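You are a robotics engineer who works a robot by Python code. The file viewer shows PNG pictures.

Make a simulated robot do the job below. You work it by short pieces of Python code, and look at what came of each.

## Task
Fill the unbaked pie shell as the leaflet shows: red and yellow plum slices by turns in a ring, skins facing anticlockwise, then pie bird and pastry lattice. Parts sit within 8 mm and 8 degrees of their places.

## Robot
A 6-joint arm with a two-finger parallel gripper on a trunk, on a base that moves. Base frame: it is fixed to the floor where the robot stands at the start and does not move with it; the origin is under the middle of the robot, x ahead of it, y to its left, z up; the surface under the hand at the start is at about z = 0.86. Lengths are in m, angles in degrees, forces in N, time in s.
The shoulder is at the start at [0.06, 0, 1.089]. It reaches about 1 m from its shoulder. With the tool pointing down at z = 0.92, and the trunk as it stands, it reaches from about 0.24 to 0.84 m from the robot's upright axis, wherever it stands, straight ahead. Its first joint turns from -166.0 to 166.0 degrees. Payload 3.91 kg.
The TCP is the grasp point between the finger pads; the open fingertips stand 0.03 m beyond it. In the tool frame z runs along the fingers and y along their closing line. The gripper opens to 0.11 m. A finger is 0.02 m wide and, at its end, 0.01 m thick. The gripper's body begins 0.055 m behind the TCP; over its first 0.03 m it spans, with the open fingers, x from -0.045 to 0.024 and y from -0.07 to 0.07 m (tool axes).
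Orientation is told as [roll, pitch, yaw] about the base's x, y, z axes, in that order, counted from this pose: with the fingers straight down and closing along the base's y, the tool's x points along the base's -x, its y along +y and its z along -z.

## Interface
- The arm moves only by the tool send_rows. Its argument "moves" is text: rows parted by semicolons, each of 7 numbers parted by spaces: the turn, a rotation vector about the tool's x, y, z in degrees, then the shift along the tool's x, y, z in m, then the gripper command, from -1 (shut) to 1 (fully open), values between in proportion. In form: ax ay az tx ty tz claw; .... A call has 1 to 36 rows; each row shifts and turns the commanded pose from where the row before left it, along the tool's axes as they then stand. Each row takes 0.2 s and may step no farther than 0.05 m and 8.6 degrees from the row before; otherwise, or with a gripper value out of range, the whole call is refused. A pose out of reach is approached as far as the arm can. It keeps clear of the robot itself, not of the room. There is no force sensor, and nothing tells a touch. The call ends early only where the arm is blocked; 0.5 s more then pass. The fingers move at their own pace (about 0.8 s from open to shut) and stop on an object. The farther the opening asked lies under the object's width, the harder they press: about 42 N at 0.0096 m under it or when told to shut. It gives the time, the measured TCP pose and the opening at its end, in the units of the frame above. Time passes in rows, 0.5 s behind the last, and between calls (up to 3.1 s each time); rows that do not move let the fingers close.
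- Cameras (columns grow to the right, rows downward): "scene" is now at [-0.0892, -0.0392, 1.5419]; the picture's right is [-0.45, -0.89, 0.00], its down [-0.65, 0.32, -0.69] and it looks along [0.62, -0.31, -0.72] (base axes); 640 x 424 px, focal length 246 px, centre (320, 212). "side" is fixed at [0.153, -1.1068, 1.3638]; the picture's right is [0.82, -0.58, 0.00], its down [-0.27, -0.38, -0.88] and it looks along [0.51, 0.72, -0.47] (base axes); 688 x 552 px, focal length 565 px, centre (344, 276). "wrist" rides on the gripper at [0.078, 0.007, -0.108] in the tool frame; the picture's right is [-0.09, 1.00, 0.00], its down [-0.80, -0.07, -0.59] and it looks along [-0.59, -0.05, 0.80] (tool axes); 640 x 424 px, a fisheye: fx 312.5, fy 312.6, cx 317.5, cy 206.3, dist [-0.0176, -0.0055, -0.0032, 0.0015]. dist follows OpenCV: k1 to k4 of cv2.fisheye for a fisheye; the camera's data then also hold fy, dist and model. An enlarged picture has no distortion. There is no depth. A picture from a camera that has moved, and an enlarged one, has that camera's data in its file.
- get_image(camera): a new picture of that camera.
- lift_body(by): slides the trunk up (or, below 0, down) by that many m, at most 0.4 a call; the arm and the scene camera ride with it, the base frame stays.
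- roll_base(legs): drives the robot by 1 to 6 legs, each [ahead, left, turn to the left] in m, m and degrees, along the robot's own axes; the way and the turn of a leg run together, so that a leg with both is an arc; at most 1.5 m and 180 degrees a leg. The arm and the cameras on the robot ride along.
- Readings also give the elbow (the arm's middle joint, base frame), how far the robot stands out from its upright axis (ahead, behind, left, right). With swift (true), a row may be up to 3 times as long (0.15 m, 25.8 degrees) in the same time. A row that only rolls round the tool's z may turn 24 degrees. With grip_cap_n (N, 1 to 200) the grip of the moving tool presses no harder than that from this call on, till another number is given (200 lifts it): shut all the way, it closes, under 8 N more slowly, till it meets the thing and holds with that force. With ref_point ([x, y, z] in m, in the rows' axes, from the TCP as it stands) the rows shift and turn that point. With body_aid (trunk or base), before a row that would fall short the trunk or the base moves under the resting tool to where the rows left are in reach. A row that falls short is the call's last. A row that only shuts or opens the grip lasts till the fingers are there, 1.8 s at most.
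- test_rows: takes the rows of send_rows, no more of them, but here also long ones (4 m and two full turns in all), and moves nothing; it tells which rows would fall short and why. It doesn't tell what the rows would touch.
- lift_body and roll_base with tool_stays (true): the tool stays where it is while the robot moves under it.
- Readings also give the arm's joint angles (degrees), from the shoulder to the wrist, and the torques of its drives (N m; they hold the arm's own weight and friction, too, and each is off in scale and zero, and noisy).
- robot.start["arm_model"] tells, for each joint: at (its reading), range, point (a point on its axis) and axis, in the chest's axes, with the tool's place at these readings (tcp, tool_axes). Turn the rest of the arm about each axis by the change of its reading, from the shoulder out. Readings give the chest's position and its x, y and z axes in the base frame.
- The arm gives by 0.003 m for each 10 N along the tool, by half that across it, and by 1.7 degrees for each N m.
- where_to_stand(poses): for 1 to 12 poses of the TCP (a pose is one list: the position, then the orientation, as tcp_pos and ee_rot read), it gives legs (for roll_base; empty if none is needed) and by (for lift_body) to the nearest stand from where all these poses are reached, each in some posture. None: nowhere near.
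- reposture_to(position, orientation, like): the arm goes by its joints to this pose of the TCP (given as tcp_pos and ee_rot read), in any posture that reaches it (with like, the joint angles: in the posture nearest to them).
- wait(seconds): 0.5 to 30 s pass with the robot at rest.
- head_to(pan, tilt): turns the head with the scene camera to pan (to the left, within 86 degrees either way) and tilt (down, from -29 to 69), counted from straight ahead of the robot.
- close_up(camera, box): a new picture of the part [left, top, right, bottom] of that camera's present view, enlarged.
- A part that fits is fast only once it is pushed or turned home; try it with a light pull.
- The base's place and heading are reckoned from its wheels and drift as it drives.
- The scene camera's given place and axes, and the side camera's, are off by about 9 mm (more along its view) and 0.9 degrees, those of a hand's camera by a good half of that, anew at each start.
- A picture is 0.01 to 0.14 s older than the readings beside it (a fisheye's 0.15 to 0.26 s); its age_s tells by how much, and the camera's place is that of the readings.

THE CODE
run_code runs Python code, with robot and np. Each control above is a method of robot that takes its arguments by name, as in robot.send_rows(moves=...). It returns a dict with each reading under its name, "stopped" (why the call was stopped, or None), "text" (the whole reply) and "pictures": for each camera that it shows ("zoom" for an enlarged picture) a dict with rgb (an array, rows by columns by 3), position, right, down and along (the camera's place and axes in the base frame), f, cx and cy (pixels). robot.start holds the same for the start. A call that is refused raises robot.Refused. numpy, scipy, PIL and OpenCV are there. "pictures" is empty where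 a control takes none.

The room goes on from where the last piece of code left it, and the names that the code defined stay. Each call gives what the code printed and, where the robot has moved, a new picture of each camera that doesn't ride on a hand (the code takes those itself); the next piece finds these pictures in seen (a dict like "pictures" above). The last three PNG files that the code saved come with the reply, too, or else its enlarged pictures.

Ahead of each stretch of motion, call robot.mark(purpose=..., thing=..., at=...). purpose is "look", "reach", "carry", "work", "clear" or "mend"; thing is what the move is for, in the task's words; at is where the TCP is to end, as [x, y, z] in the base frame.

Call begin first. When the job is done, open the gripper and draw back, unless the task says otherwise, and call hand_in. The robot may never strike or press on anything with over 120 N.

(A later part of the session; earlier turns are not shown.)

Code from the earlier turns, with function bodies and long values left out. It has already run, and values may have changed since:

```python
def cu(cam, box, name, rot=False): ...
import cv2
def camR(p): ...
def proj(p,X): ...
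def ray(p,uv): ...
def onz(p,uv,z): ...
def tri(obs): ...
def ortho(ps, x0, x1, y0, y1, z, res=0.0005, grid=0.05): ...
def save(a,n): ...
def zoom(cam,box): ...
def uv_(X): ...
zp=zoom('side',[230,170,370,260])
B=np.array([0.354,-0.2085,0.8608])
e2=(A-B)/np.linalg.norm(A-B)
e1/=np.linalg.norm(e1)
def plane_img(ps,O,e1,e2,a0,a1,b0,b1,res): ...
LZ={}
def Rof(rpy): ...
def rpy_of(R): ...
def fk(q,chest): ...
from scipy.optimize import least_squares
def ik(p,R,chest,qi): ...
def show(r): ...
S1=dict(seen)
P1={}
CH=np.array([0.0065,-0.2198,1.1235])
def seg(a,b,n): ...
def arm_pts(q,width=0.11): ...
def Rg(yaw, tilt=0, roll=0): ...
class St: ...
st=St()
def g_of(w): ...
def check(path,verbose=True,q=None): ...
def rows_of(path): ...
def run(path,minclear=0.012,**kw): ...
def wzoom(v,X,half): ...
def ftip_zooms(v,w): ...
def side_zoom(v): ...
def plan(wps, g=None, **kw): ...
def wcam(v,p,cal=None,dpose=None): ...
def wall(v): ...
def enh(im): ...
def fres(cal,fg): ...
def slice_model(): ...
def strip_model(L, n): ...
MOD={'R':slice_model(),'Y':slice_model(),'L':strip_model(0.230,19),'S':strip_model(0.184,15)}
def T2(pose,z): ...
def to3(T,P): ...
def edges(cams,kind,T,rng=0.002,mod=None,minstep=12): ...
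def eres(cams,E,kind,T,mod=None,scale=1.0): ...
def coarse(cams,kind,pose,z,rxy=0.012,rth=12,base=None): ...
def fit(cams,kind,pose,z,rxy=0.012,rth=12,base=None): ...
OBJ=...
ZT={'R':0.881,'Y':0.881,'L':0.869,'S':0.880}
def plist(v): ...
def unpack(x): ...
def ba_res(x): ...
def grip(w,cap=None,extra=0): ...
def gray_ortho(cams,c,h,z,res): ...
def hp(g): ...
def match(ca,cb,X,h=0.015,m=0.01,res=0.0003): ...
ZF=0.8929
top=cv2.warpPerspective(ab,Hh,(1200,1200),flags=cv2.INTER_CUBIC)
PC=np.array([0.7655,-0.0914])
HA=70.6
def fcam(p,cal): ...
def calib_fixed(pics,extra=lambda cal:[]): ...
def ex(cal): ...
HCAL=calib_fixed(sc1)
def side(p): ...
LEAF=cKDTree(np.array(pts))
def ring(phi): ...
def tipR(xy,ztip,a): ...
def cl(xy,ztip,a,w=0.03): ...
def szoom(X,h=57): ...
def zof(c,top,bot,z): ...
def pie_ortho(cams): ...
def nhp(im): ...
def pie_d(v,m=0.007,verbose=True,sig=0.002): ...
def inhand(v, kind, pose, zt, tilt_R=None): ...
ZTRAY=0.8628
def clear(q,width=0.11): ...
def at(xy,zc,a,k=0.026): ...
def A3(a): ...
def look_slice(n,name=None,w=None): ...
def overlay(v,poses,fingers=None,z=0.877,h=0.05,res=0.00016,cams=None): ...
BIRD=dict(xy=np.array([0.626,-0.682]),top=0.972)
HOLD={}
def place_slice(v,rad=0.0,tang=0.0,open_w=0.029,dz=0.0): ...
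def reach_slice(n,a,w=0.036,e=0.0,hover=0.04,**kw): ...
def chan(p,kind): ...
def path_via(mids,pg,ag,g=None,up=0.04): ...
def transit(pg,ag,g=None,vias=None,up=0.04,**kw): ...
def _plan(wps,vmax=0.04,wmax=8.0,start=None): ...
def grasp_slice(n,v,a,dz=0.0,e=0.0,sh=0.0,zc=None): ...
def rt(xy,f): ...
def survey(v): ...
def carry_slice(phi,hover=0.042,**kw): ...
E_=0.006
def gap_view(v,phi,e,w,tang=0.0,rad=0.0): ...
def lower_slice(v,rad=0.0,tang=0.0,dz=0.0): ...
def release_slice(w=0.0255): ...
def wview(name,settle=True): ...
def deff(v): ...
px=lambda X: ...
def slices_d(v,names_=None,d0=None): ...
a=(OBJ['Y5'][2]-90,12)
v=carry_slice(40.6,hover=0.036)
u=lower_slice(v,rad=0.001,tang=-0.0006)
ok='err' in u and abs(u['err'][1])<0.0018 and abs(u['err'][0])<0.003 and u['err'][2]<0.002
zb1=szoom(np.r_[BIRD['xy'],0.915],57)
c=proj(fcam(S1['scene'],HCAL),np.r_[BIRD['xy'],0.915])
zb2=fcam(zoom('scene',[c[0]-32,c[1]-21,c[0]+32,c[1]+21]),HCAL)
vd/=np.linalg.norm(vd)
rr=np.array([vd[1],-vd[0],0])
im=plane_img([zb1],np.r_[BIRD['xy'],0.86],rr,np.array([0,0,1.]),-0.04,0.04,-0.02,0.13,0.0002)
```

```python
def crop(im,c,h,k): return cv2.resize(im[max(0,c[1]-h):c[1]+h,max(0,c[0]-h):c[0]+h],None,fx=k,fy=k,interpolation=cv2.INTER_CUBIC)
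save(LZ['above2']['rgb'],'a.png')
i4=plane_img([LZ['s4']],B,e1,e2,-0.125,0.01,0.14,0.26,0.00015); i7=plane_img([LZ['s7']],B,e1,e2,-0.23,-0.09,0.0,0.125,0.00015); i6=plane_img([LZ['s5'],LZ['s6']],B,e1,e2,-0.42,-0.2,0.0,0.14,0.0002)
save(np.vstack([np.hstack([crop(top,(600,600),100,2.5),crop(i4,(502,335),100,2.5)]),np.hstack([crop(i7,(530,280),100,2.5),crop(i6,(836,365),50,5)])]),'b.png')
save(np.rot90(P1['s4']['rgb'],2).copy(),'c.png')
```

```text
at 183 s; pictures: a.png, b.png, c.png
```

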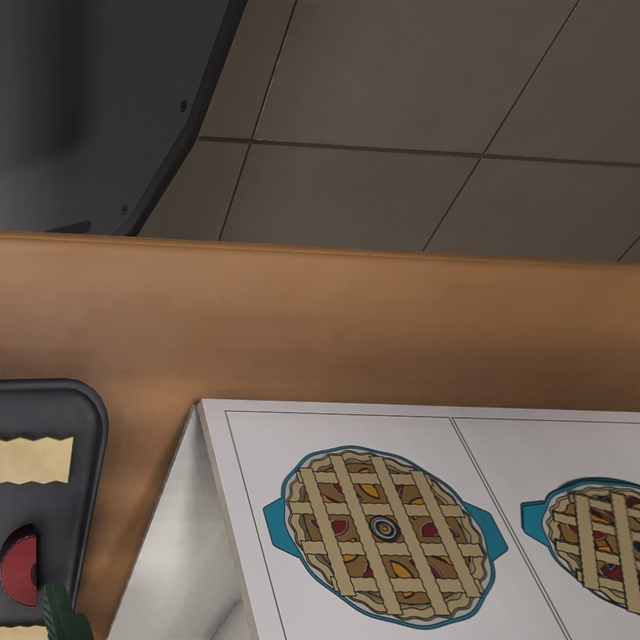

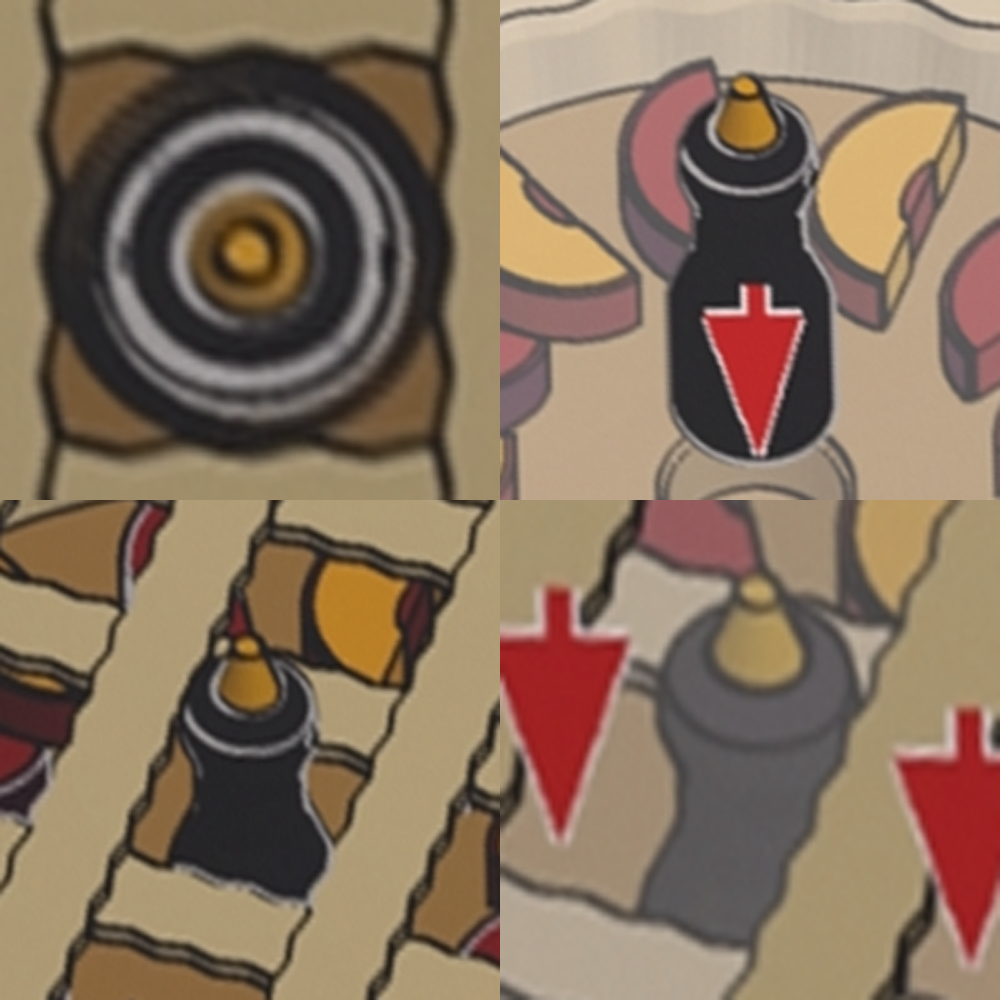

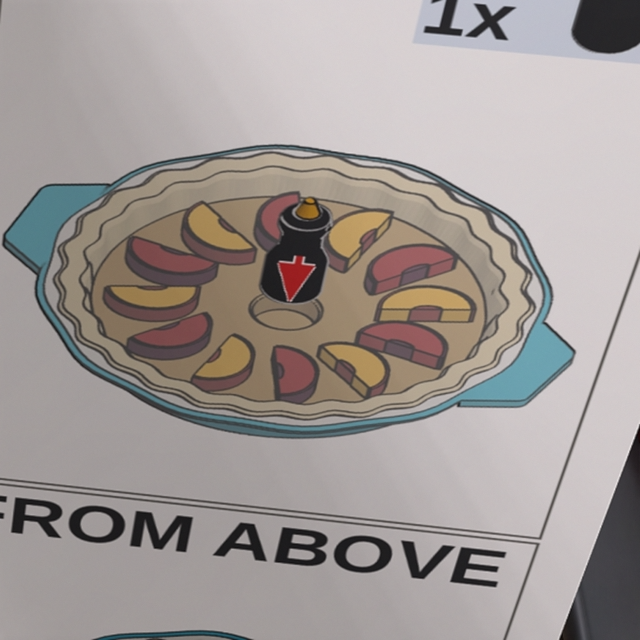

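```python
tip,e_=tri([(zb1,(362,90)),(zb2,(333,123))]); eye,e2_=tri([(zb1,(298.5,188)),(zb2,(336,186.5))])
print(tip,e_,eye,e2_,np.degrees(np.arctan2(*(eye-tip)[1::-1])),np.linalg.norm((eye-tip)[:2]))
EYE=np.degrees(np.arctan2(*(eye-tip)[1::-1]))
BIRD=dict(xy=tip[:2].copy(),top=0.965)
a=(EYE-180,0); pg=np.r_[tip[:2],0.948]
robot.mark(purpose='reach',thing='pie bird',at=list(pg.round(4)))
P=path_via([[0.79,-0.15,1.01],[0.72,-0.40,1.045],[0.645,-0.63,1.04]],pg+[0,0,0.068],a,g=g_of(0.046))
run(P)
v=wview('bird'); z=wzoom(v,np.r_[tip[:2],0.94],75); zc_=wcam(v,z)
im=z['rgb'].copy()
for zz_ in (0.964,0.945,0.897,ZTRAY): cv2.drawMarker(im,tuple(int(x) for x in proj(zc_,np.r_[tip[:2],zz_])),(0,255,0),0,12)
save(im,'a.png'); save(szoom(np.r_[PC,0.9],60)['rgb'],'c.png')
for b in ([60,20,300,270],[330,20,570,270]): v['z'].append(zoom('wrist',b))
vB=v
```

```text
[ 0.62539757 -0.68237334  0.9643286 ] [np.float64(0.00022979861608498798), np.float64(0.00022979861608487574)] [ 0.61300994 -0.67813398  0.94165818] [np.float64(0.0003196211447097413), np.float64(0.0003196211447096196)] 161.10774148375478 0.013092952459658986
rows 21 clear (0.021, 'bird-fing', array([  0.625,  -0.682,   1.016, -18.892])) ikerr 0.0 q4min 30.6 q5 -0.0 5.0 q6min 65.0 q7 -26.0 -15.0
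t 188.3 stopped None cmd [ 0.6254 -0.6824  1.016 ] [-18.9   0.    0. ] dp mm [-2.2  0.2  0.4] dr [ 0.06  0.19 -0.01] w 0.0461 tq [0.18, -32.43, -1.7, -9.59, -1.1, 0.01, 0.13] chest [0.0081, -0.2217, 1.1236]
at 189 s; pictures: scene, side, a.png, c.png
```

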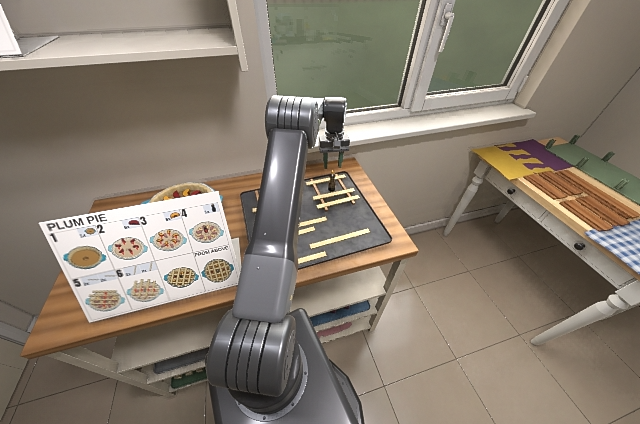

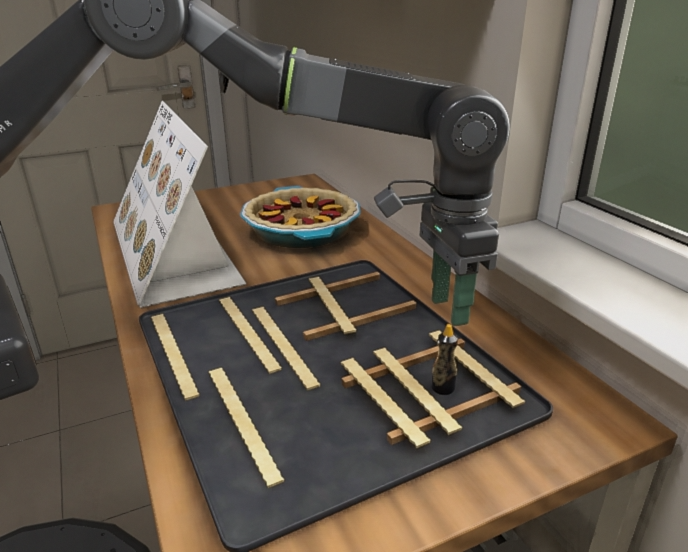

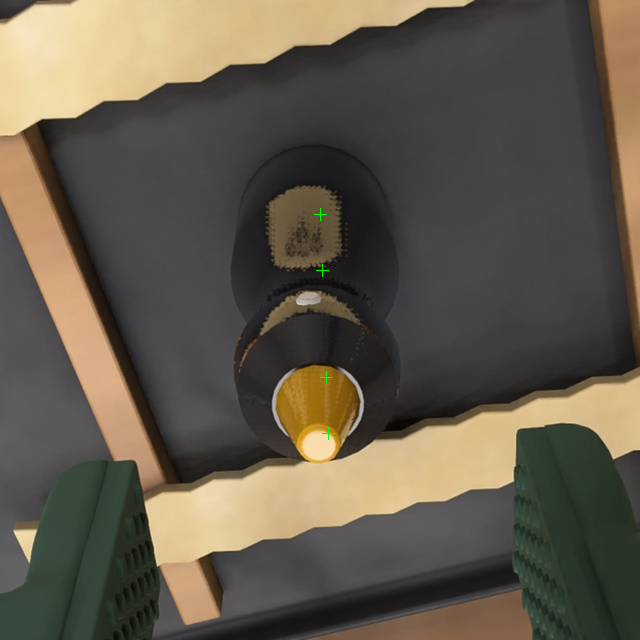

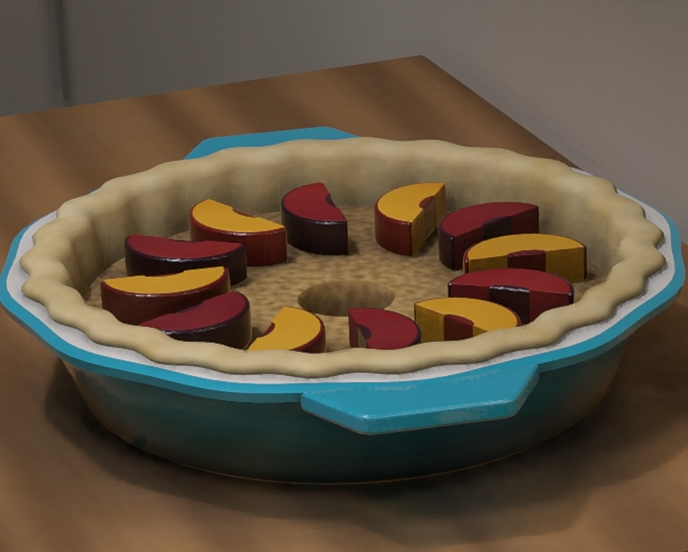

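```python
t2=onz(zc_,(318,444),0.9643); ey=onz(zc_,(308,298),0.9417); EYE=np.degrees(np.arctan2(*(ey-t2)[1::-1])); print(t2,ey,EYE)
pg=np.r_[0.7*t2[:2]+0.3*tip[:2],0.948]; a=(EYE-180,0); BIRD=None
run(plan([(pg+[0,0,0.045],a),(pg,a)],vmax=0.025))
r=grip(None,cap=20)
v=wview('bird_g',settle=False); save(wzoom(v,np.r_[pg[:2],0.93],80)['rgb'],'a.png'); save(szoom(np.r_[pg[:2],0.93],70)['rgb'],'b.png')
```

```text
[ 0.62620382 -0.684314    0.9643    ] [ 0.61358484 -0.68021684  0.9417    ] 162.01228549971898
rows 4 clear (0.208, 'upper', array([  0.626,  -0.684,   0.948, -17.988])) ikerr 0.0 q4min 33.2 q5 -0.0 -0.0 q6min 73.0 q7 -16.0 -16.0
t 189.9 stopped None cmd [ 0.626  -0.6837  0.948 ] [-18.   0.   0.] dp mm [-2.3  1.5  0.4] dr [ 0.06  0.19 -0.31] w 0.0461 tq [0.43, -34.33, -1.97, -9.08, -1.06, -0.01, 0.08] chest [0.0083, -0.2219, 1.1236]
grip t 192.4 None w 0.0237 dp [-2.5  1.4  0.1] tq [-0.8, -34.08, -2.16, -9.07, -1.09, 0.1, 0.15]
at 192 s; pictures: scene, side, a.png, b.png
```

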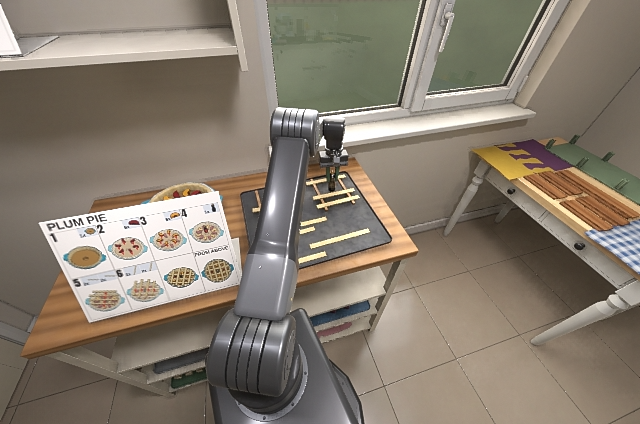

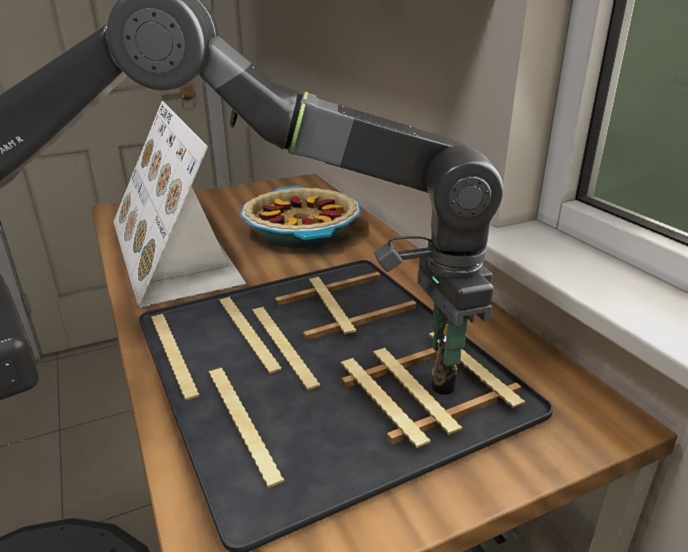

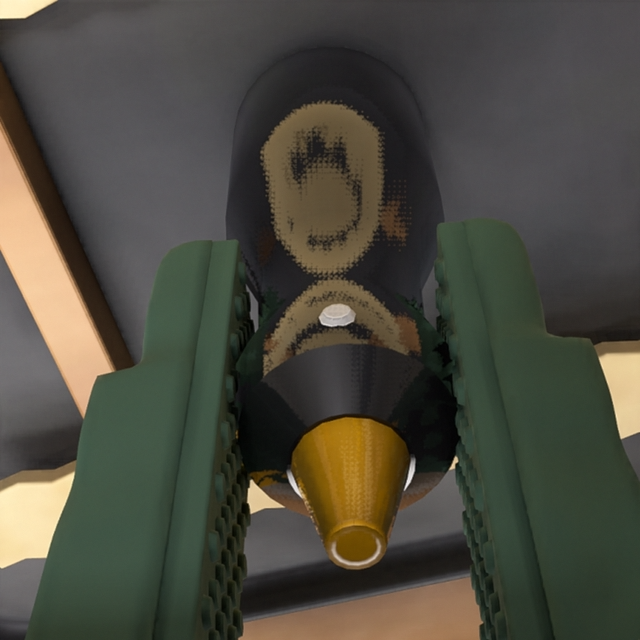

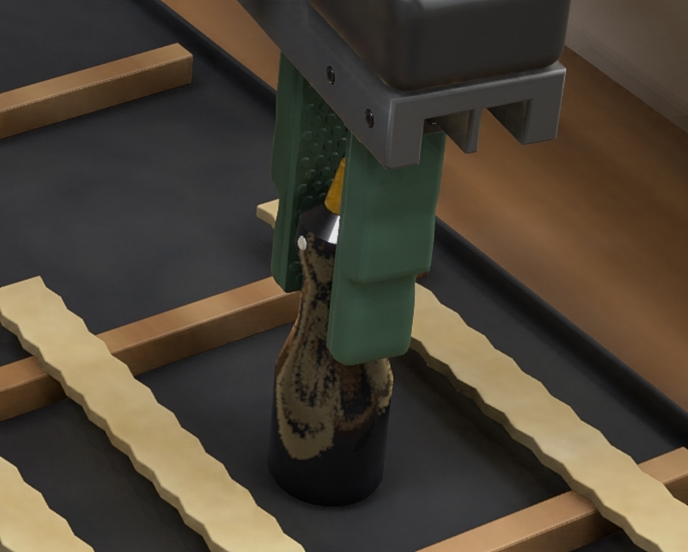

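```python
vBg=v
a=(-109.4,0); hp_=np.r_[PC-[0.001,0.0003],1.002]
robot.mark(purpose='carry',thing='pie bird',at=[*PC.round(4),0.952])
P=path_via([[0.645,-0.63,1.025],[0.72,-0.38,1.045],[0.76,-0.17,1.04],[*(hp_[:2]-[0,0.008]),1.025]],hp_,a,up=0.045)
run(P)
v=wview('bird_h'); zh=wzoom(v,np.r_[PC,0.94],80); wzoom(v,np.r_[PC,ZF],130); pie_d(v)
zc_=wcam(v,zh); im=zh['rgb'].copy()
th_=np.linspace(0,2*np.pi,48)
def circ(im,c,xy,z,r,col):
    for u_ in proj(c,np.c_[xy[0]+r*np.cos(th_),xy[1]+r*np.sin(th_),np.full(48,z)]): cv2.circle(im,tuple(int(x) for x in u_),1,col,-1)
hx=st.p+v['d'][:3]
circ(im,zc_,PC,ZF,0.0188,(0,255,255)); circ(im,zc_,hx,hx[2]-0.0852,0.016,(0,255,0)); circ(im,zc_,hx,hx[2]+0.0163,0.003,(0,255,0))
save(im,'a.png')
zs_=szoom(np.r_[PC,0.95],45); im=zs_['rgb'].copy(); circ(im,zs_,PC,ZF,0.0188,(0,255,255)); circ(im,zs_,hx,hx[2]-0.0852,0.016,(0,255,0)); save(im,'b.png')
```

```text
rows 20 clear (0.097, 'fore', array([ 7.640e-01, -9.200e-02,  1.002e+00, -1.094e+02])) ikerr 0.0 q4min 33.9 q5 -0.0 -0.0 q6min 74.0 q7 -16.0 125.0
t 197.5 stopped None cmd [ 0.7645 -0.0917  1.002 ] [-109.4    0.     0. ] dp mm [-0.4 -1.7  0.1] dr [0.42 0.28 0.  ] w 0.0237 tq [0.55, -32.75, -2.19, -8.78, -0.92, 0.08, -0.01] chest [0.0082, -0.2186, 1.1243]
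pie_d n 35 mm [ 1.48 -0.23 -0.67] deg [0.03 0.02 0.01] res 0.05
at 198 s; pictures: scene, side, a.png, b.png
```

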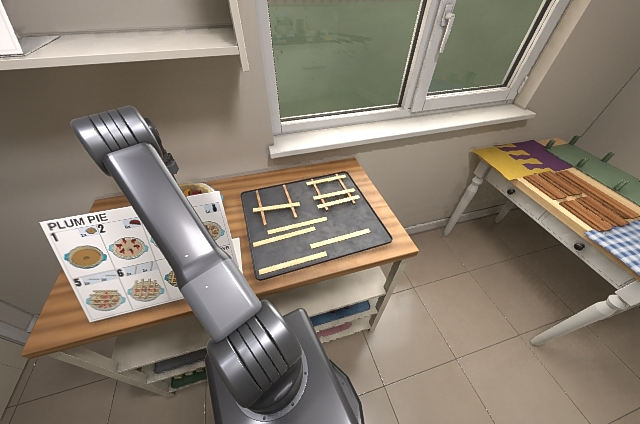

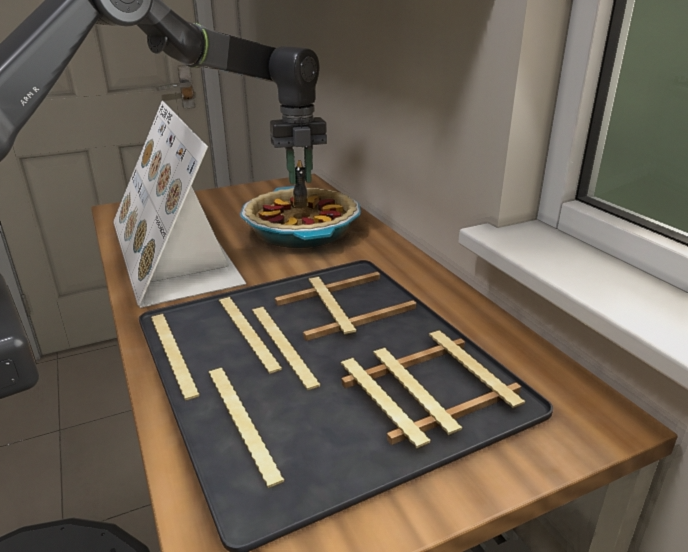

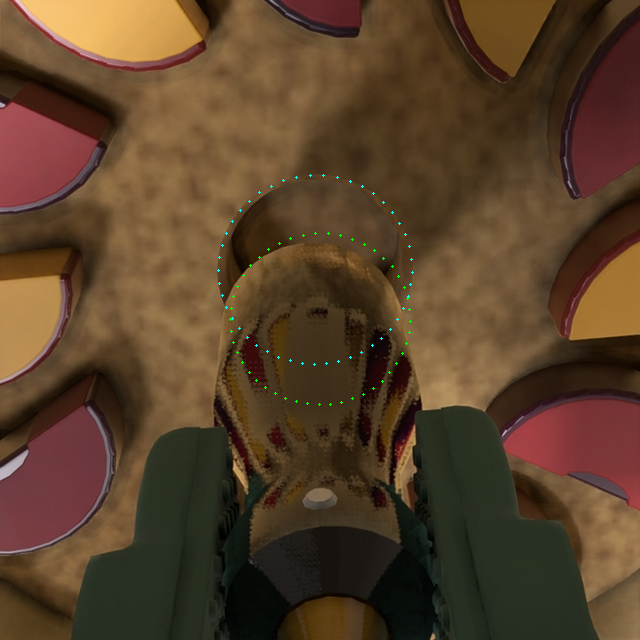

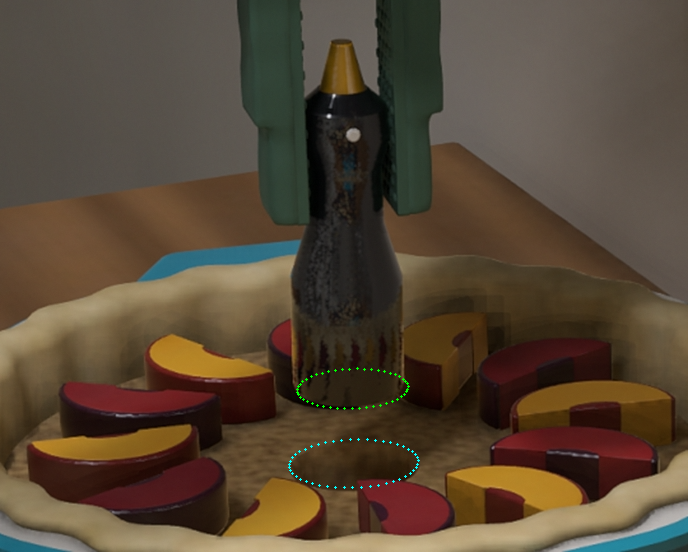

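```python
tg=np.r_[st.p[:2]+[0.0007,0.0012],0.9533]
run(plan([(np.r_[tg[:2],0.984],a),(tg,a)],vmax=0.012))
v=wview('bird_l'); zh=wzoom(v,np.r_[PC,0.91],90); wzoom(v,np.r_[PC,ZF],150); pie_d(v); print(st.r['joint torques'],st.r['gripper_width'])
save(zh['rgb'],'a.png'); zs_=szoom(np.r_[PC,0.93],45); save(zs_['rgb'],'b.png')
```

```text
rows 7 clear (0.066, 'fore', array([ 7.650e-01, -9.000e-02,  9.530e-01, -1.094e+02])) ikerr 0.0 q4min 38.8 q5 -0.0 -0.0 q6min 71.0 q7 125.0 125.0
t 199.6 stopped None cmd [ 0.7652 -0.0905  0.9533] [-109.4    0.     0. ] dp mm [-0.8 -1.   2.4] dr [0.22 0.03 0.1 ] w 0.0237 tq [-0.15, -28.08, -1.66, -6.84, -0.65, -0.21, 0.14] chest [0.0072, -0.2182, 1.1253]
pie_d n 23 mm [1.65 0.35 1.61] deg [-0.01  0.01 -0.  ] res 0.06
[0.66, -27.06, -1.91, -7.48, -0.55, -0.12, 0.04] 0.0237
at 200 s; pictures: scene, side, a.png, b.png
```

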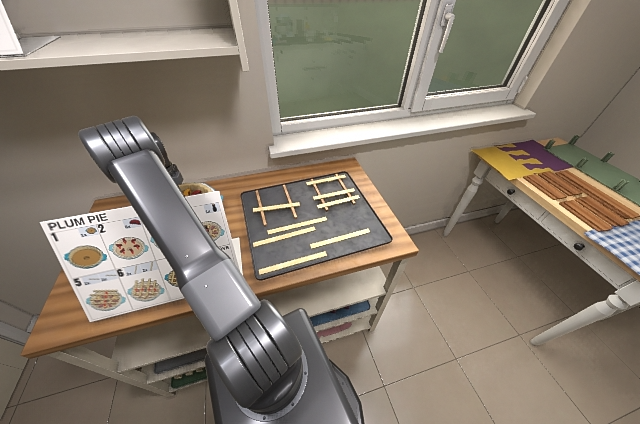

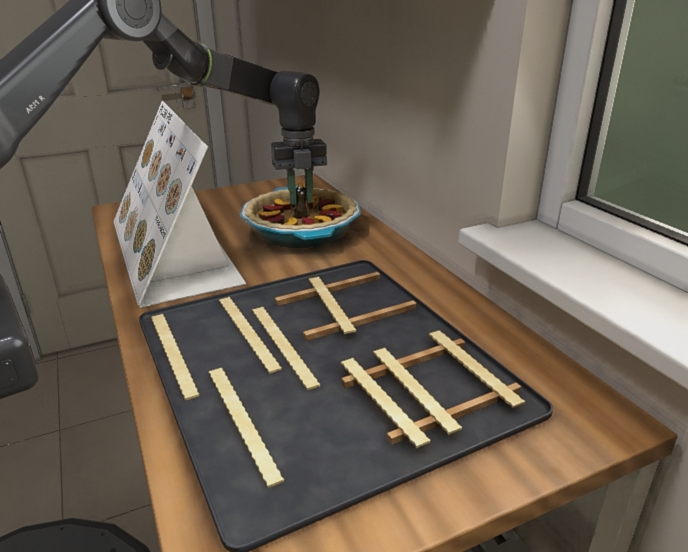

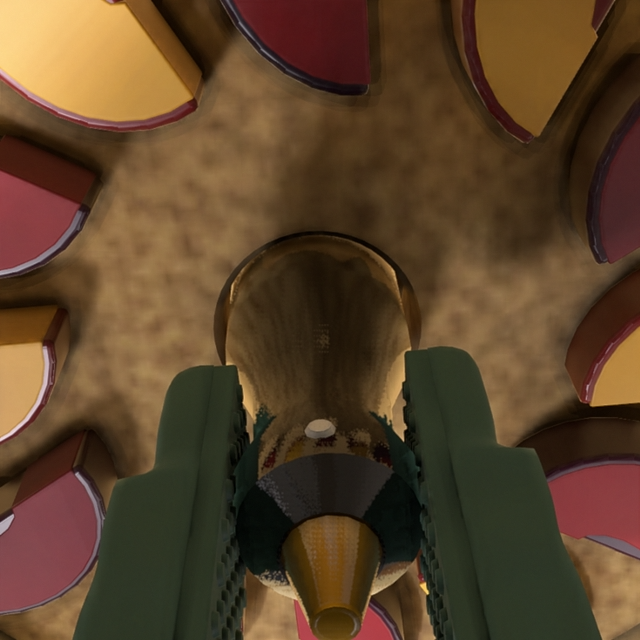

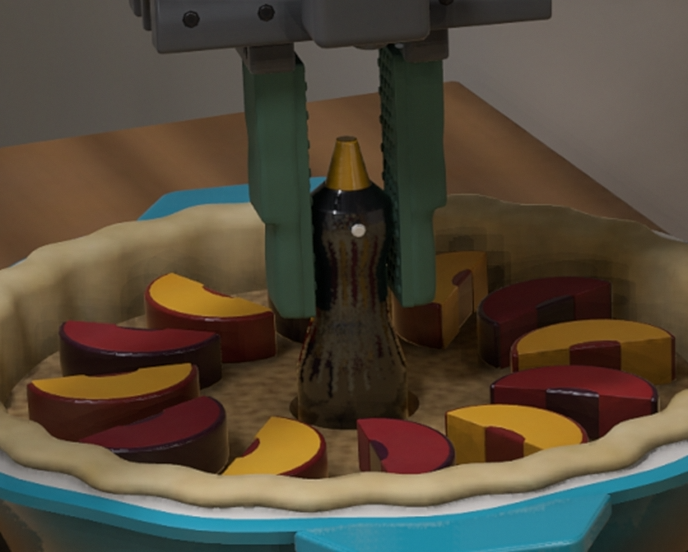

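```python
robot.mark(purpose='clear',thing='pie bird',at=list((st.p+[0,0,0.06]).round(4)))
grip(0.040)
BIRD=dict(xy=PC.copy(),top=0.972)
c=side(zp); dv=PC-c['position'][:2]; Dh=np.linalg.norm(dv); dv/=Dh
def elev(u_): d=ray(c,u_); return np.arctan2(-d[2],d[:2]@dv)
for uf,un in (((345,143),(352,322)),((345,146),(352,327))):
    a1,a2=elev(uf),elev(un); rt_=0.005
    # tube centre (R,z): line passes rt_ above it
    M=np.array([[np.tan(a1),1],[-np.tan(a2),1]]); b=np.array([c['position'][2]-Dh*np.tan(a1)-rt_/np.cos(a1),c['position'][2]-Dh*np.tan(a2)-rt_/np.cos(a2)])
    R_,z_=np.linalg.solve(M,b); print('crust R',R_,'top',z_+rt_)
print('hole z by side',c['position'][2]-Dh*np.tan(elev((350,280))))
hdir=np.array([np.cos(np.radians(HA-90)),np.sin(np.radians(HA-90))]); ldir=np.array([np.cos(np.radians(HA)),np.sin(np.radians(HA))])
for e in (0,-0.015,-0.03,-0.04): print(e,[cl(PC+hdir*0.078+ldir*e,z_,(-109.4,),0.026) for z_ in (0.919,0.945,0.98)])
for y in (0.078,-0.078): print(y,cl(PC+ldir*y,0.923,(-19.4,),0.026))
for y in (0.029,-0.029): print(y,cl(PC+ldir*y-hdir*0.0535,0.923,(-19.4,),0.026))
for x in (0.029,-0.029,-0.078): print(x,cl(PC+hdir*x-ldir*(0.035 if x>-0.05 else 0),0.92,(-109.4,),0.026))
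```

```text
grip t 201.0 None w 0.04 dp [-2.  -1.6 -0.5] tq [0.23, -31.92, -1.51, -8.97, -0.95, 0.06, -0.01]
crust R 0.11246506139967494 top 0.9181301424438411
crust R 0.11339726217703532 top 0.9162864953136242
hole z by side 0.8922100084511064
0 ['fore 0.010 q4=10 q7=122 e=0.000', 'fore 0.023 q4=9 q7=122 e=0.000', 'bird-fing 0.036 q4=7 q7=122 e=0.000']
-0.015 ['fore 0.021 q4=14 q7=121 e=0.000', 'bird-fing 0.034 q4=14 q7=121 e=0.000', 'bird-fing 0.037 q4=11 q7=121 e=0.000']
-0.03 ['fore 0.031 q4=18 q7=120 e=0.000', 'bird-fing 0.039 q4=17 q7=120 e=0.000', 'bird-fing 0.042 q4=15 q7=120 e=0.000']
-0.04 ['bird-body 0.033 q4=20 q7=119 e=0.000', 'bird-fing 0.044 q4=19 q7=119 e=0.000', 'bird-fing 0.047 q4=18 q7=119 e=0.000']
0.078 bird-fing 0.032 q4=24 q7=40 e=0.000
-0.078 bird-fing 0.032 q4=50 q7=30 e=0.000
0.029 bird-fing 0.027 q4=49 q7=40 e=0.000
-0.029 bird-fing 0.027 q4=57 q7=36 e=0.000
0.029 bird-fing 0.009 q4=37 q7=121 e=0.000
-0.029 bird-fing 0.009 q4=52 q7=124 e=0.000
-0.078 bird-fing 0.032 q4=58 q7=129 e=0.000
at 201 s; pictures: scene, side
```

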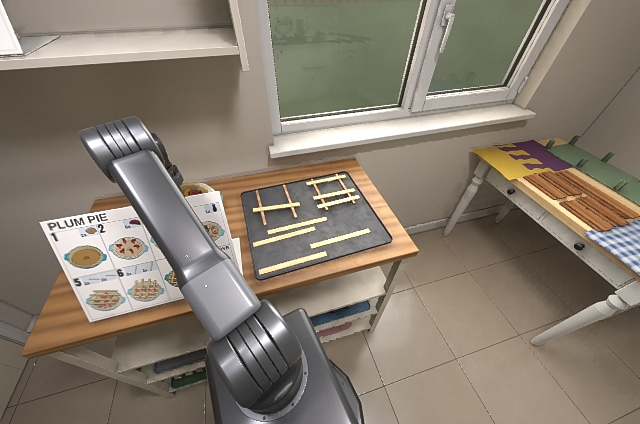

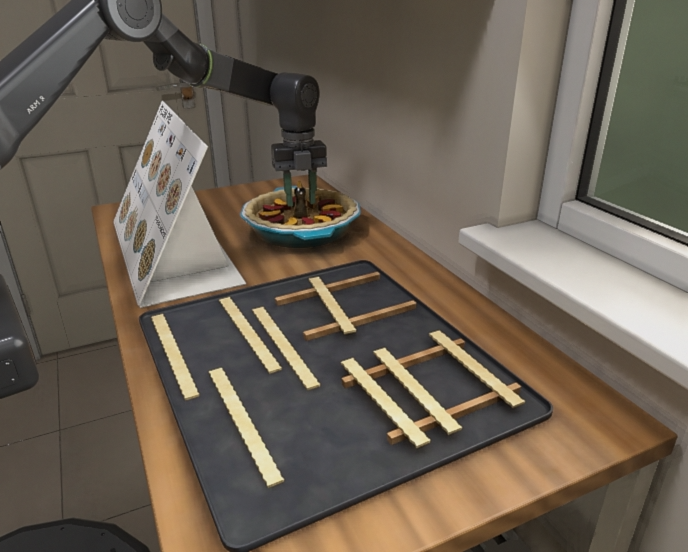

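```python
ZC=0.9187; TS=0.0038
LEN={'L':0.2315,'S':0.1855}
MOD['L']=(strip_model(0.230,19)[0]*1.006,strip_model(0.230,19)[1]); MOD['S']=(strip_model(0.184,15)[0]*1.007,strip_model(0.184,15)[1])
HELD=None
_arm_pts=arm_pts
def arm_pts(q,width=0.11):
    out=_arm_pts(q,width)
    if HELD is not None:
        p,R,_=fk(q,CH); out.append(('strip',p+HELD@R.T,0.0095))
    return out
def clear(q,width=0.11):
    out=[]
    for n,X,r in arm_pts(q,width):
        out.append((float(LEAF.query(X)[0].min()-r),n))
        if BIRD and n in('body','fing','cam','hand','strip'):
            dxy=np.maximum(np.linalg.norm(X[:,:2]-BIRD['xy'],axis=1)-0.0125,0); out.append((float(np.hypot(dxy,np.maximum(X[:,2]-BIRD['top'],0)).min()-r)+(0.008 if n=='strip' else 0),'bird-'+n))
    return min(out)
def along(th): return np.array([np.cos(np.radians(th+90)),np.sin(np.radians(th+90))])
def strip_zooms(v,pose,kind,z):
    for s_ in (-0.62,0,0.62):
        X=np.r_[np.array(pose[:2])+along(pose[2])*s_*LEN[kind]/2*1.15,z]; uv=proj(v['full'],X)
        if -30<uv[1]<285: wzoom(v,X,75)
def fit_z(cams,kind,pose,z,pz=0.004):
    for rng in (0.0012,0.0008):
        E=edges(cams,kind,T2(pose,z),rng); x0=np.r_[pose,z]
        s=least_squares(lambda x:np.r_[eres(cams,E,kind,T2(x[:3],x[3]))/0.0002,(x[3]-x0[3])/pz],x0,loss='soft_l1',x_scale=[1e-3,1e-3,1,1e-3]); pose,z=s.x[:3],s.x[3]
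    return pose,z,len(E),np.median(np.abs(s.fun))*0.2
def reach_strip(n,e,w=0.032,hover=0.035,**kw):
    o=OBJ[n]; a=(o[2]-90,0); pg=np.r_[np.array(o[:2])+e*along(o[2]),ZT[n[0]]-TS+0.030]
    robot.mark(purpose='reach',thing='pastry strip',at=list(pg.round(4)))
    run(transit(pg+[0,0,hover],a,g=g_of(w),**kw))
    return look_strip(n,e,w)
def look_strip(n,e,w):
    o=OBJ[n]; v=wview('pre_'+n); strip_zooms(v,o,n[0],ZT[n[0]]); cams=wall(v)
    pose,E,err,sc_=fit(cams,n[0],o,ZT[n[0]],rxy=0.005,rth=0.6)
    p2,z2,n2,e2_=fit_z(cams,n[0],pose,ZT[n[0]])
    print(n,'vs map',((pose-o)*[1000,1000,1]).round(1),len(E),round(err,2),'free z',((p2-o)*[1000,1000,1]).round(1),round((z2-ZT[n[0]])*1000,1),n2,round(e2_,2))
    v['pose']=p2; v['ztop']=z2; fp=p2.copy(); fp[:2]+=e*along(p2[2])
    save(overlay(v,[(n[0],p2)],(fp,w),z=z2,h=0.125,res=0.0003),'a.png'); return v
Bsave=BIRD; BIRD=None
v=reach_strip('S1',-0.025,vias=[[0.752,-0.13,1.015],[0.70,-0.28,1.005],[0.635,-0.41,0.97]],up=0.045)
BIRD=Bsave
save(szoom(np.r_[PC,0.92],60)['rgb'],'c.png')
```

```text
rows 14 clear (0.079, 'fore', array([ 7.650e-01, -9.000e-02,  9.740e-01, -1.094e+02])) ikerr 0.0 q4min 39.4 q5 -0.0 -0.0 q6min 53.0 q7 89.0 125.0
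t 204.9 stopped None cmd [ 0.6103 -0.4464  0.9402] [-105.5    0.     0. ] dp mm [-1.7 -0.9  3.5] dr [ 0.21 -0.37 -0.31] w 0.0316 tq [-0.72, -26.93, -1.85, -7.44, -0.74, 0.09, 0.08] chest [0.0073, -0.221, 1.1247]
S1 vs map [-1.8  0.7  0.4] 64 0.13 free z [-2.3 -0.7  0.5] -1.8 65 0.04
at 205 s; pictures: scene, side, a.png, c.png
```

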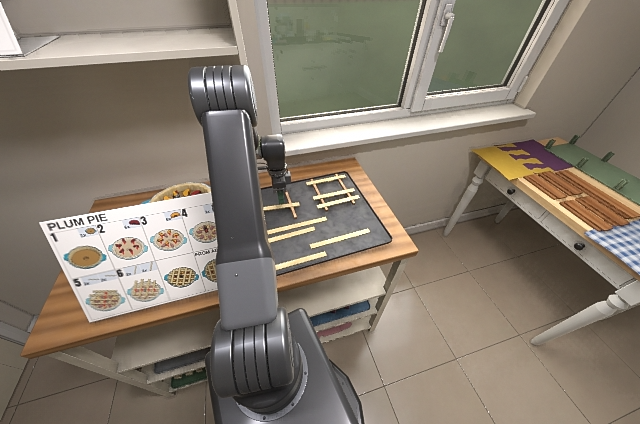

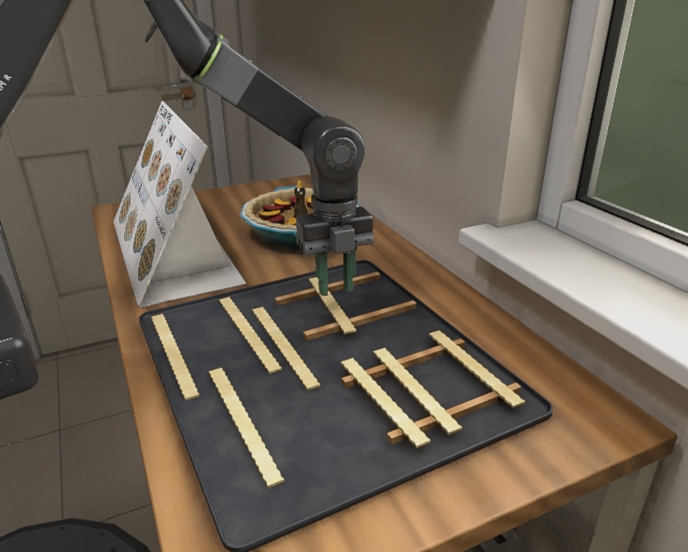

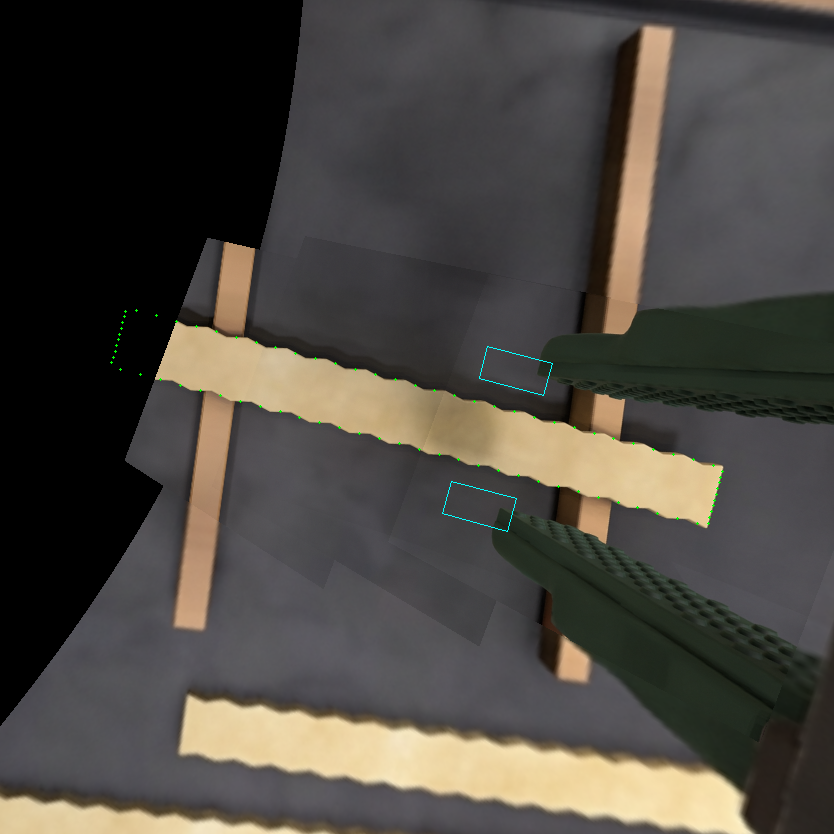

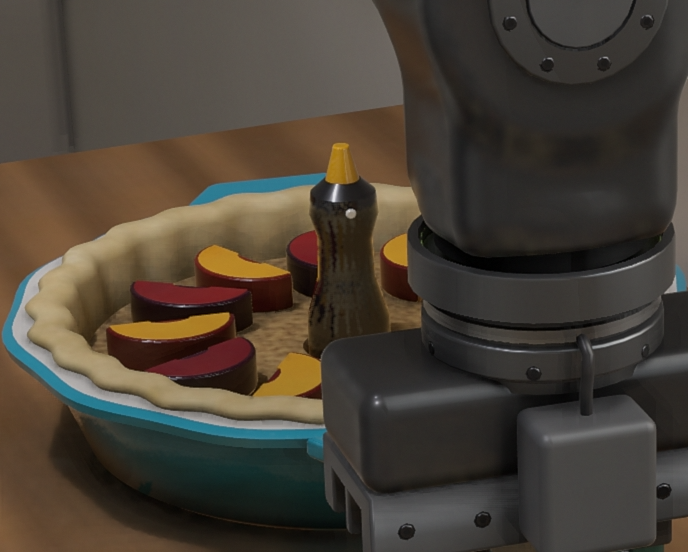

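```python
def grasp_strip(n,v,e,ztip,sh=0.0,cap=15):
    global HELD
    pose=v['pose']; a=(pose[2]-90,0); xa=np.array([np.cos(np.radians(pose[2])),np.sin(np.radians(pose[2]))])
    pg=np.r_[pose[:2]+e*along(pose[2])+sh*xa,ztip+0.030]
    run(plan([(pg+[0,0,0.012],a),(pg,a)],vmax=0.018))
    tq0=st.r['joint torques']
    r=grip(None,cap=cap)
    u=wview('g_'+n,settle=False); p0=np.r_[st.p[:2]-e*along(pose[2]),pose[2]]; strip_zooms(u,p0,n[0],ZT[n[0]]); cams=wall(u)
    p1,E,err,_=fit(cams,n[0],p0,ZT[n[0]],rxy=0.003,rth=0.6); p2,z2,n2,e2_=fit_z(cams,n[0],p1,ZT[n[0]])
    off=st.p[:2]-p2[:2]
    HOLD.clear(); HOLD.update(n=n,e=off@along(pose[2]),lat=off@xa,dth=p2[2]-pose[2],dz=st.p[2]-z2)
    print('in hand e %.1f lat %.1f dth %.2f, top below TCP %.1f'%(HOLD['e']*1000,HOLD['lat']*1000,HOLD['dth'],HOLD['dz']*1000),n2,round(e2_,2))
    HELD=np.array([[s_-e,0,0.028] for s_ in np.linspace(-1,1,24)*(LEN[n[0]]/2-0.005)])
    save(wzoom(u,st.p+[0,0,-0.028],60)['rgb'],'b.png')
    assert 0.015<r['gripper_width']<0.021,'bad grasp'
def strip_target(layer,off):
    return (np.r_[PC+hdir*off,HA-90],ZC) if layer==1 else (np.r_[PC+ldir*off,HA],ZC+TS)
def locate(v):
    d=pie_d(v)
    return d if d is not None else slices_d(v)
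def carry_strip(layer,off,vias,hover=0.028,up=0.04):
    T_,zb=strip_target(layer,off); a=(T_[2]-90-HOLD['dth'],0); HOLD.update(T=T_,zb=zb,a=a)
    pp=np.r_[T_[:2]+HOLD['e']*along(T_[2]),zb+TS+HOLD['dz']]; HOLD['pp']=pp
    robot.mark(purpose='carry',thing='pastry strip',at=list(pp.round(4)))
    vias=[np.array(x,float) if len(x)==3 else pp+np.array(x[1:]) for x in vias]
    run(path_via(vias,pp+[0,0,hover]-[0.001,0.0003,0],a,up=up))
    return look_held()
def look_held(name='h_'):
    n=HOLD['n']; T_=HOLD['T']; v=wview(name+n); p0=np.r_[st.p[:2]-HOLD['e']*along(T_[2]),T_[2]]; zt=st.p[2]-HOLD['dz']
    strip_zooms(v,p0,n[0],zt); wzoom(v,np.r_[PC,ZF],130); d=locate(v)
    p0[:2]+=d[:2]; zt+=d[2]; cams=wall(v)
    p1,E,err,_=fit(cams,n[0],p0,zt,rxy=0.002,rth=0.3); p2,z2,n2,e2_=fit_z(cams,n[0],p1,zt,pz=0.001)
    xa=np.array([np.cos(np.radians(T_[2])),np.sin(np.radians(T_[2]))]); o=p2[:2]-T_[:2]; o0=p0[:2]-T_[:2]
    print('strip vs place: across %.1f along %.1f ang %.2f gap %.1f | by hand: %.1f %.1f gap %.1f'%(o@xa*1000,o@along(T_[2])*1000,p2[2]-T_[2],(z2-TS-HOLD['zb'])*1000,o0@xa*1000,o0@along(T_[2])*1000,(zt-TS-HOLD['zb'])*1000),n2,round(e2_,2))
    v['pose']=p2; save(np.hstack([v['full']['rgb'],overlay(v,[(n[0],p2)],z=z2,h=0.127,res=0.0006)[:424,:424]]),'a.png'); save(szoom(np.r_[PC,0.93],64)['rgb'],'c.png')
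    return v
grasp_strip('S1',v,-0.025,0.879-TS-0.002)
v=carry_strip(1,0.078,[[0.66,-0.39,0.985],[0.785,-0.25,0.995],(0,-0.006,-0.02,0.04)])
```

```text
rows 4 clear (0.097, 'fore', array([   0.608,   -0.447,    0.903, -105.038])) ikerr 0.0 q4min 71.2 q5 -0.0 -0.0 q6min 49.0 q7 89.0 89.0
t 206.7 stopped None cmd [ 0.6082 -0.4471  0.9032] [-105.    0.    0.] dp mm [-0.4 -1.8  1.5] dr [ 0.17 -0.15 -0.26] w 0.0316 tq [1.34, -27.39, -1.81, -7.35, -0.75, 0.14, 0.07] chest [0.0074, -0.221, 1.1248]
grip t 208.1 None w 0.019 dp [-0.6 -1.8  1.6] tq [-0.09, -26.56, -1.79, -7.15, -0.66, 0.06, 0.15]
in hand e -24.7 lat 0.0 dth 0.06, top below TCP 23.9 63 0.02
rows 14 clear (0.042, 'fore', array([   0.83 ,   -0.141,    0.974, -109.465])) ikerr 0.0 q4min 16.5 q5 -0.0 -0.0 q6min 51.0 q7 89.0 120.0
t 212.0 stopped None cmd [ 0.8299 -0.1409  0.9744] [-109.5    0.     0. ] dp mm [-1.8 -1.3 -2.1] dr [0.1  0.28 0.16] w 0.019 tq [0.51, -34.88, -1.68, -9.76, -1.04, -0.04, -0.07] chest [0.0091, -0.218, 1.125]
pie_d n 33 mm [ 1.48 -0.67 -1.11] deg [0.   0.02 0.04] res 0.06
strip vs place: across 0.7 along -0.7 ang -0.03 gap 26.7 | by hand: 0.8 -0.8 gap 26.9 51 0.03
at 213 s; pictures: scene, side, b.png, a.png, c.png
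```

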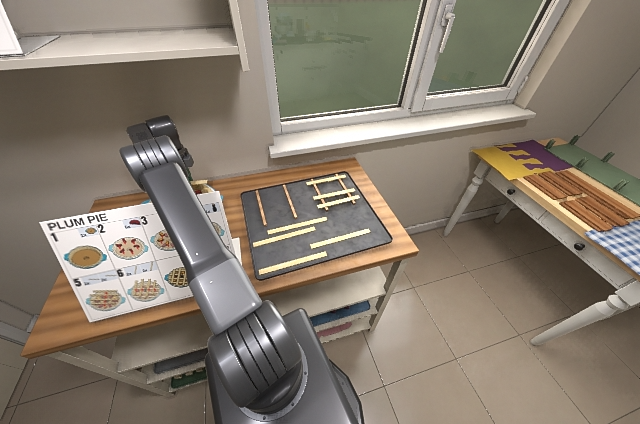

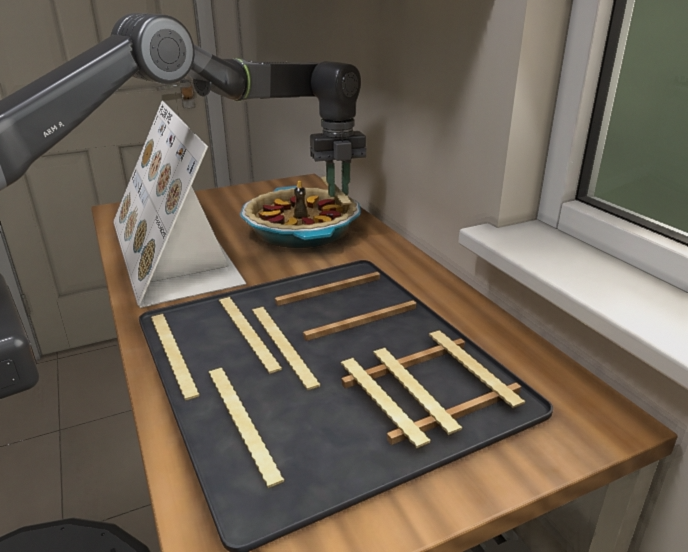

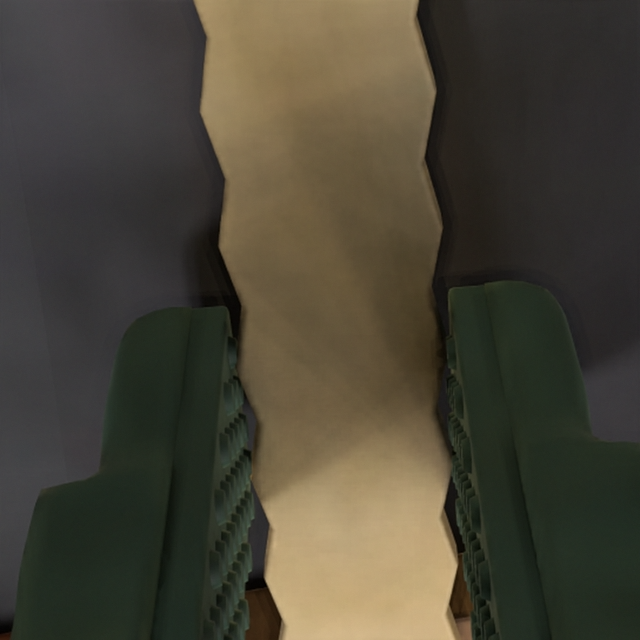

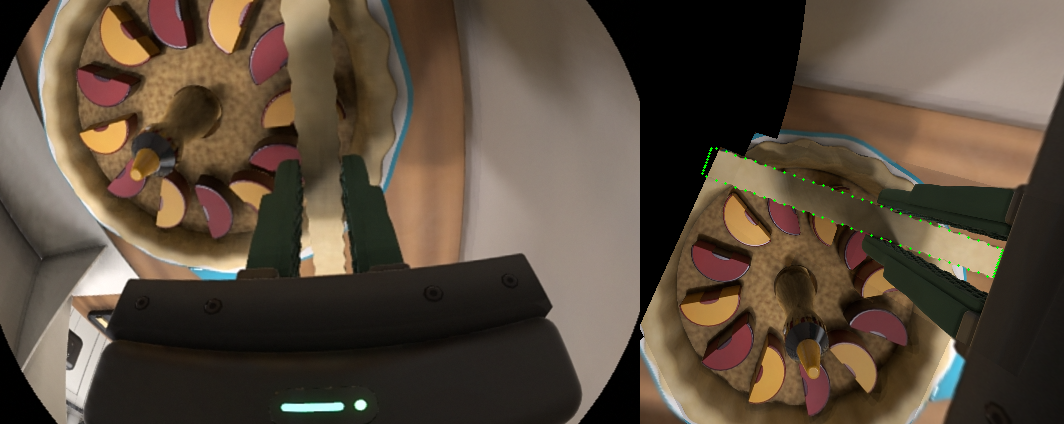

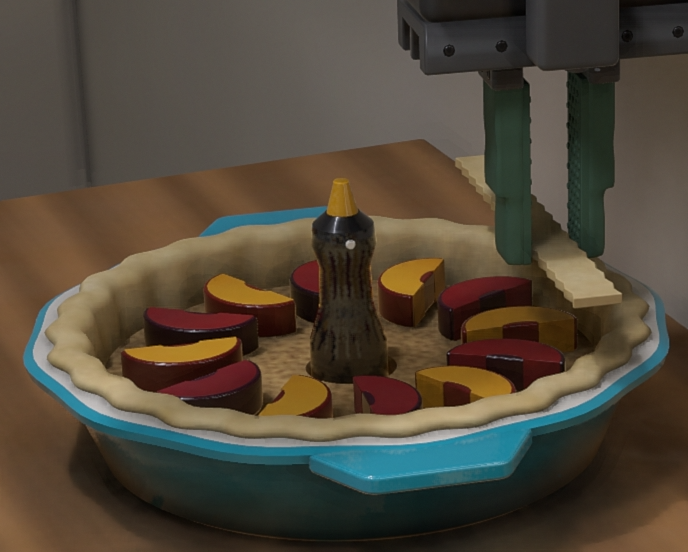

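```python
def lower_strip(v,dz=0.0,k=0.8):
    T_=HOLD['T']; o=v['pose'][:2]-T_[:2]; a=(st.a[0]-0.7*(v['pose'][2]-T_[2]),0)
    tg=np.r_[st.p[:2]-k*o,HOLD['pp'][2]+0.0005+dz]
    run(plan([(tg+[0,0,0.012],a),(tg,a)],vmax=0.014))
    u=look_held('low_'); print(st.r['joint torques']); return u
def release_strip(w=0.026):
    global HELD
    robot.mark(purpose='clear',thing='pastry strip',at=list((st.p+[0,0,0.04]).round(4)))
    grip(w); HELD=None; SPL[HOLD['n']]=(HOLD['T'].copy(),HOLD['zb'])
SPL={}
u=lower_strip(v)
save(szoom(np.r_[HOLD['T'][:2]-0.07*ldir,0.92],25)['rgb'],'b.png')
```

```text
rows 4 clear (0.028, 'fore', array([   0.83 ,   -0.14 ,    0.947, -109.441])) ikerr 0.0 q4min 16.8 q5 -0.0 -0.0 q6min 83.0 q7 120.0 120.0
t 213.7 stopped None cmd [ 0.8296 -0.1402  0.9469] [-109.4    0.     0. ] dp mm [-1.5 -1.8  1.3] dr [0.1  0.28 0.14] w 0.019 tq [-0.1, -35.0, -2.14, -9.73, -1.08, 0.01, 0.07] chest [0.0091, -0.218, 1.125]
pie_d n 23 mm [1.72 0.62 0.22] deg [-0.01  0.03  0.  ] res 0.06
strip vs place: across -0.0 along 1.1 ang -0.02 gap 0.7 | by hand: 0.0 1.1 gap 0.7 64 0.08
[0.07, -35.41, -1.65, -9.54, -0.98, 0.02, -0.01]
at 214 s; pictures: scene, side, a.png, c.png, b.png
```

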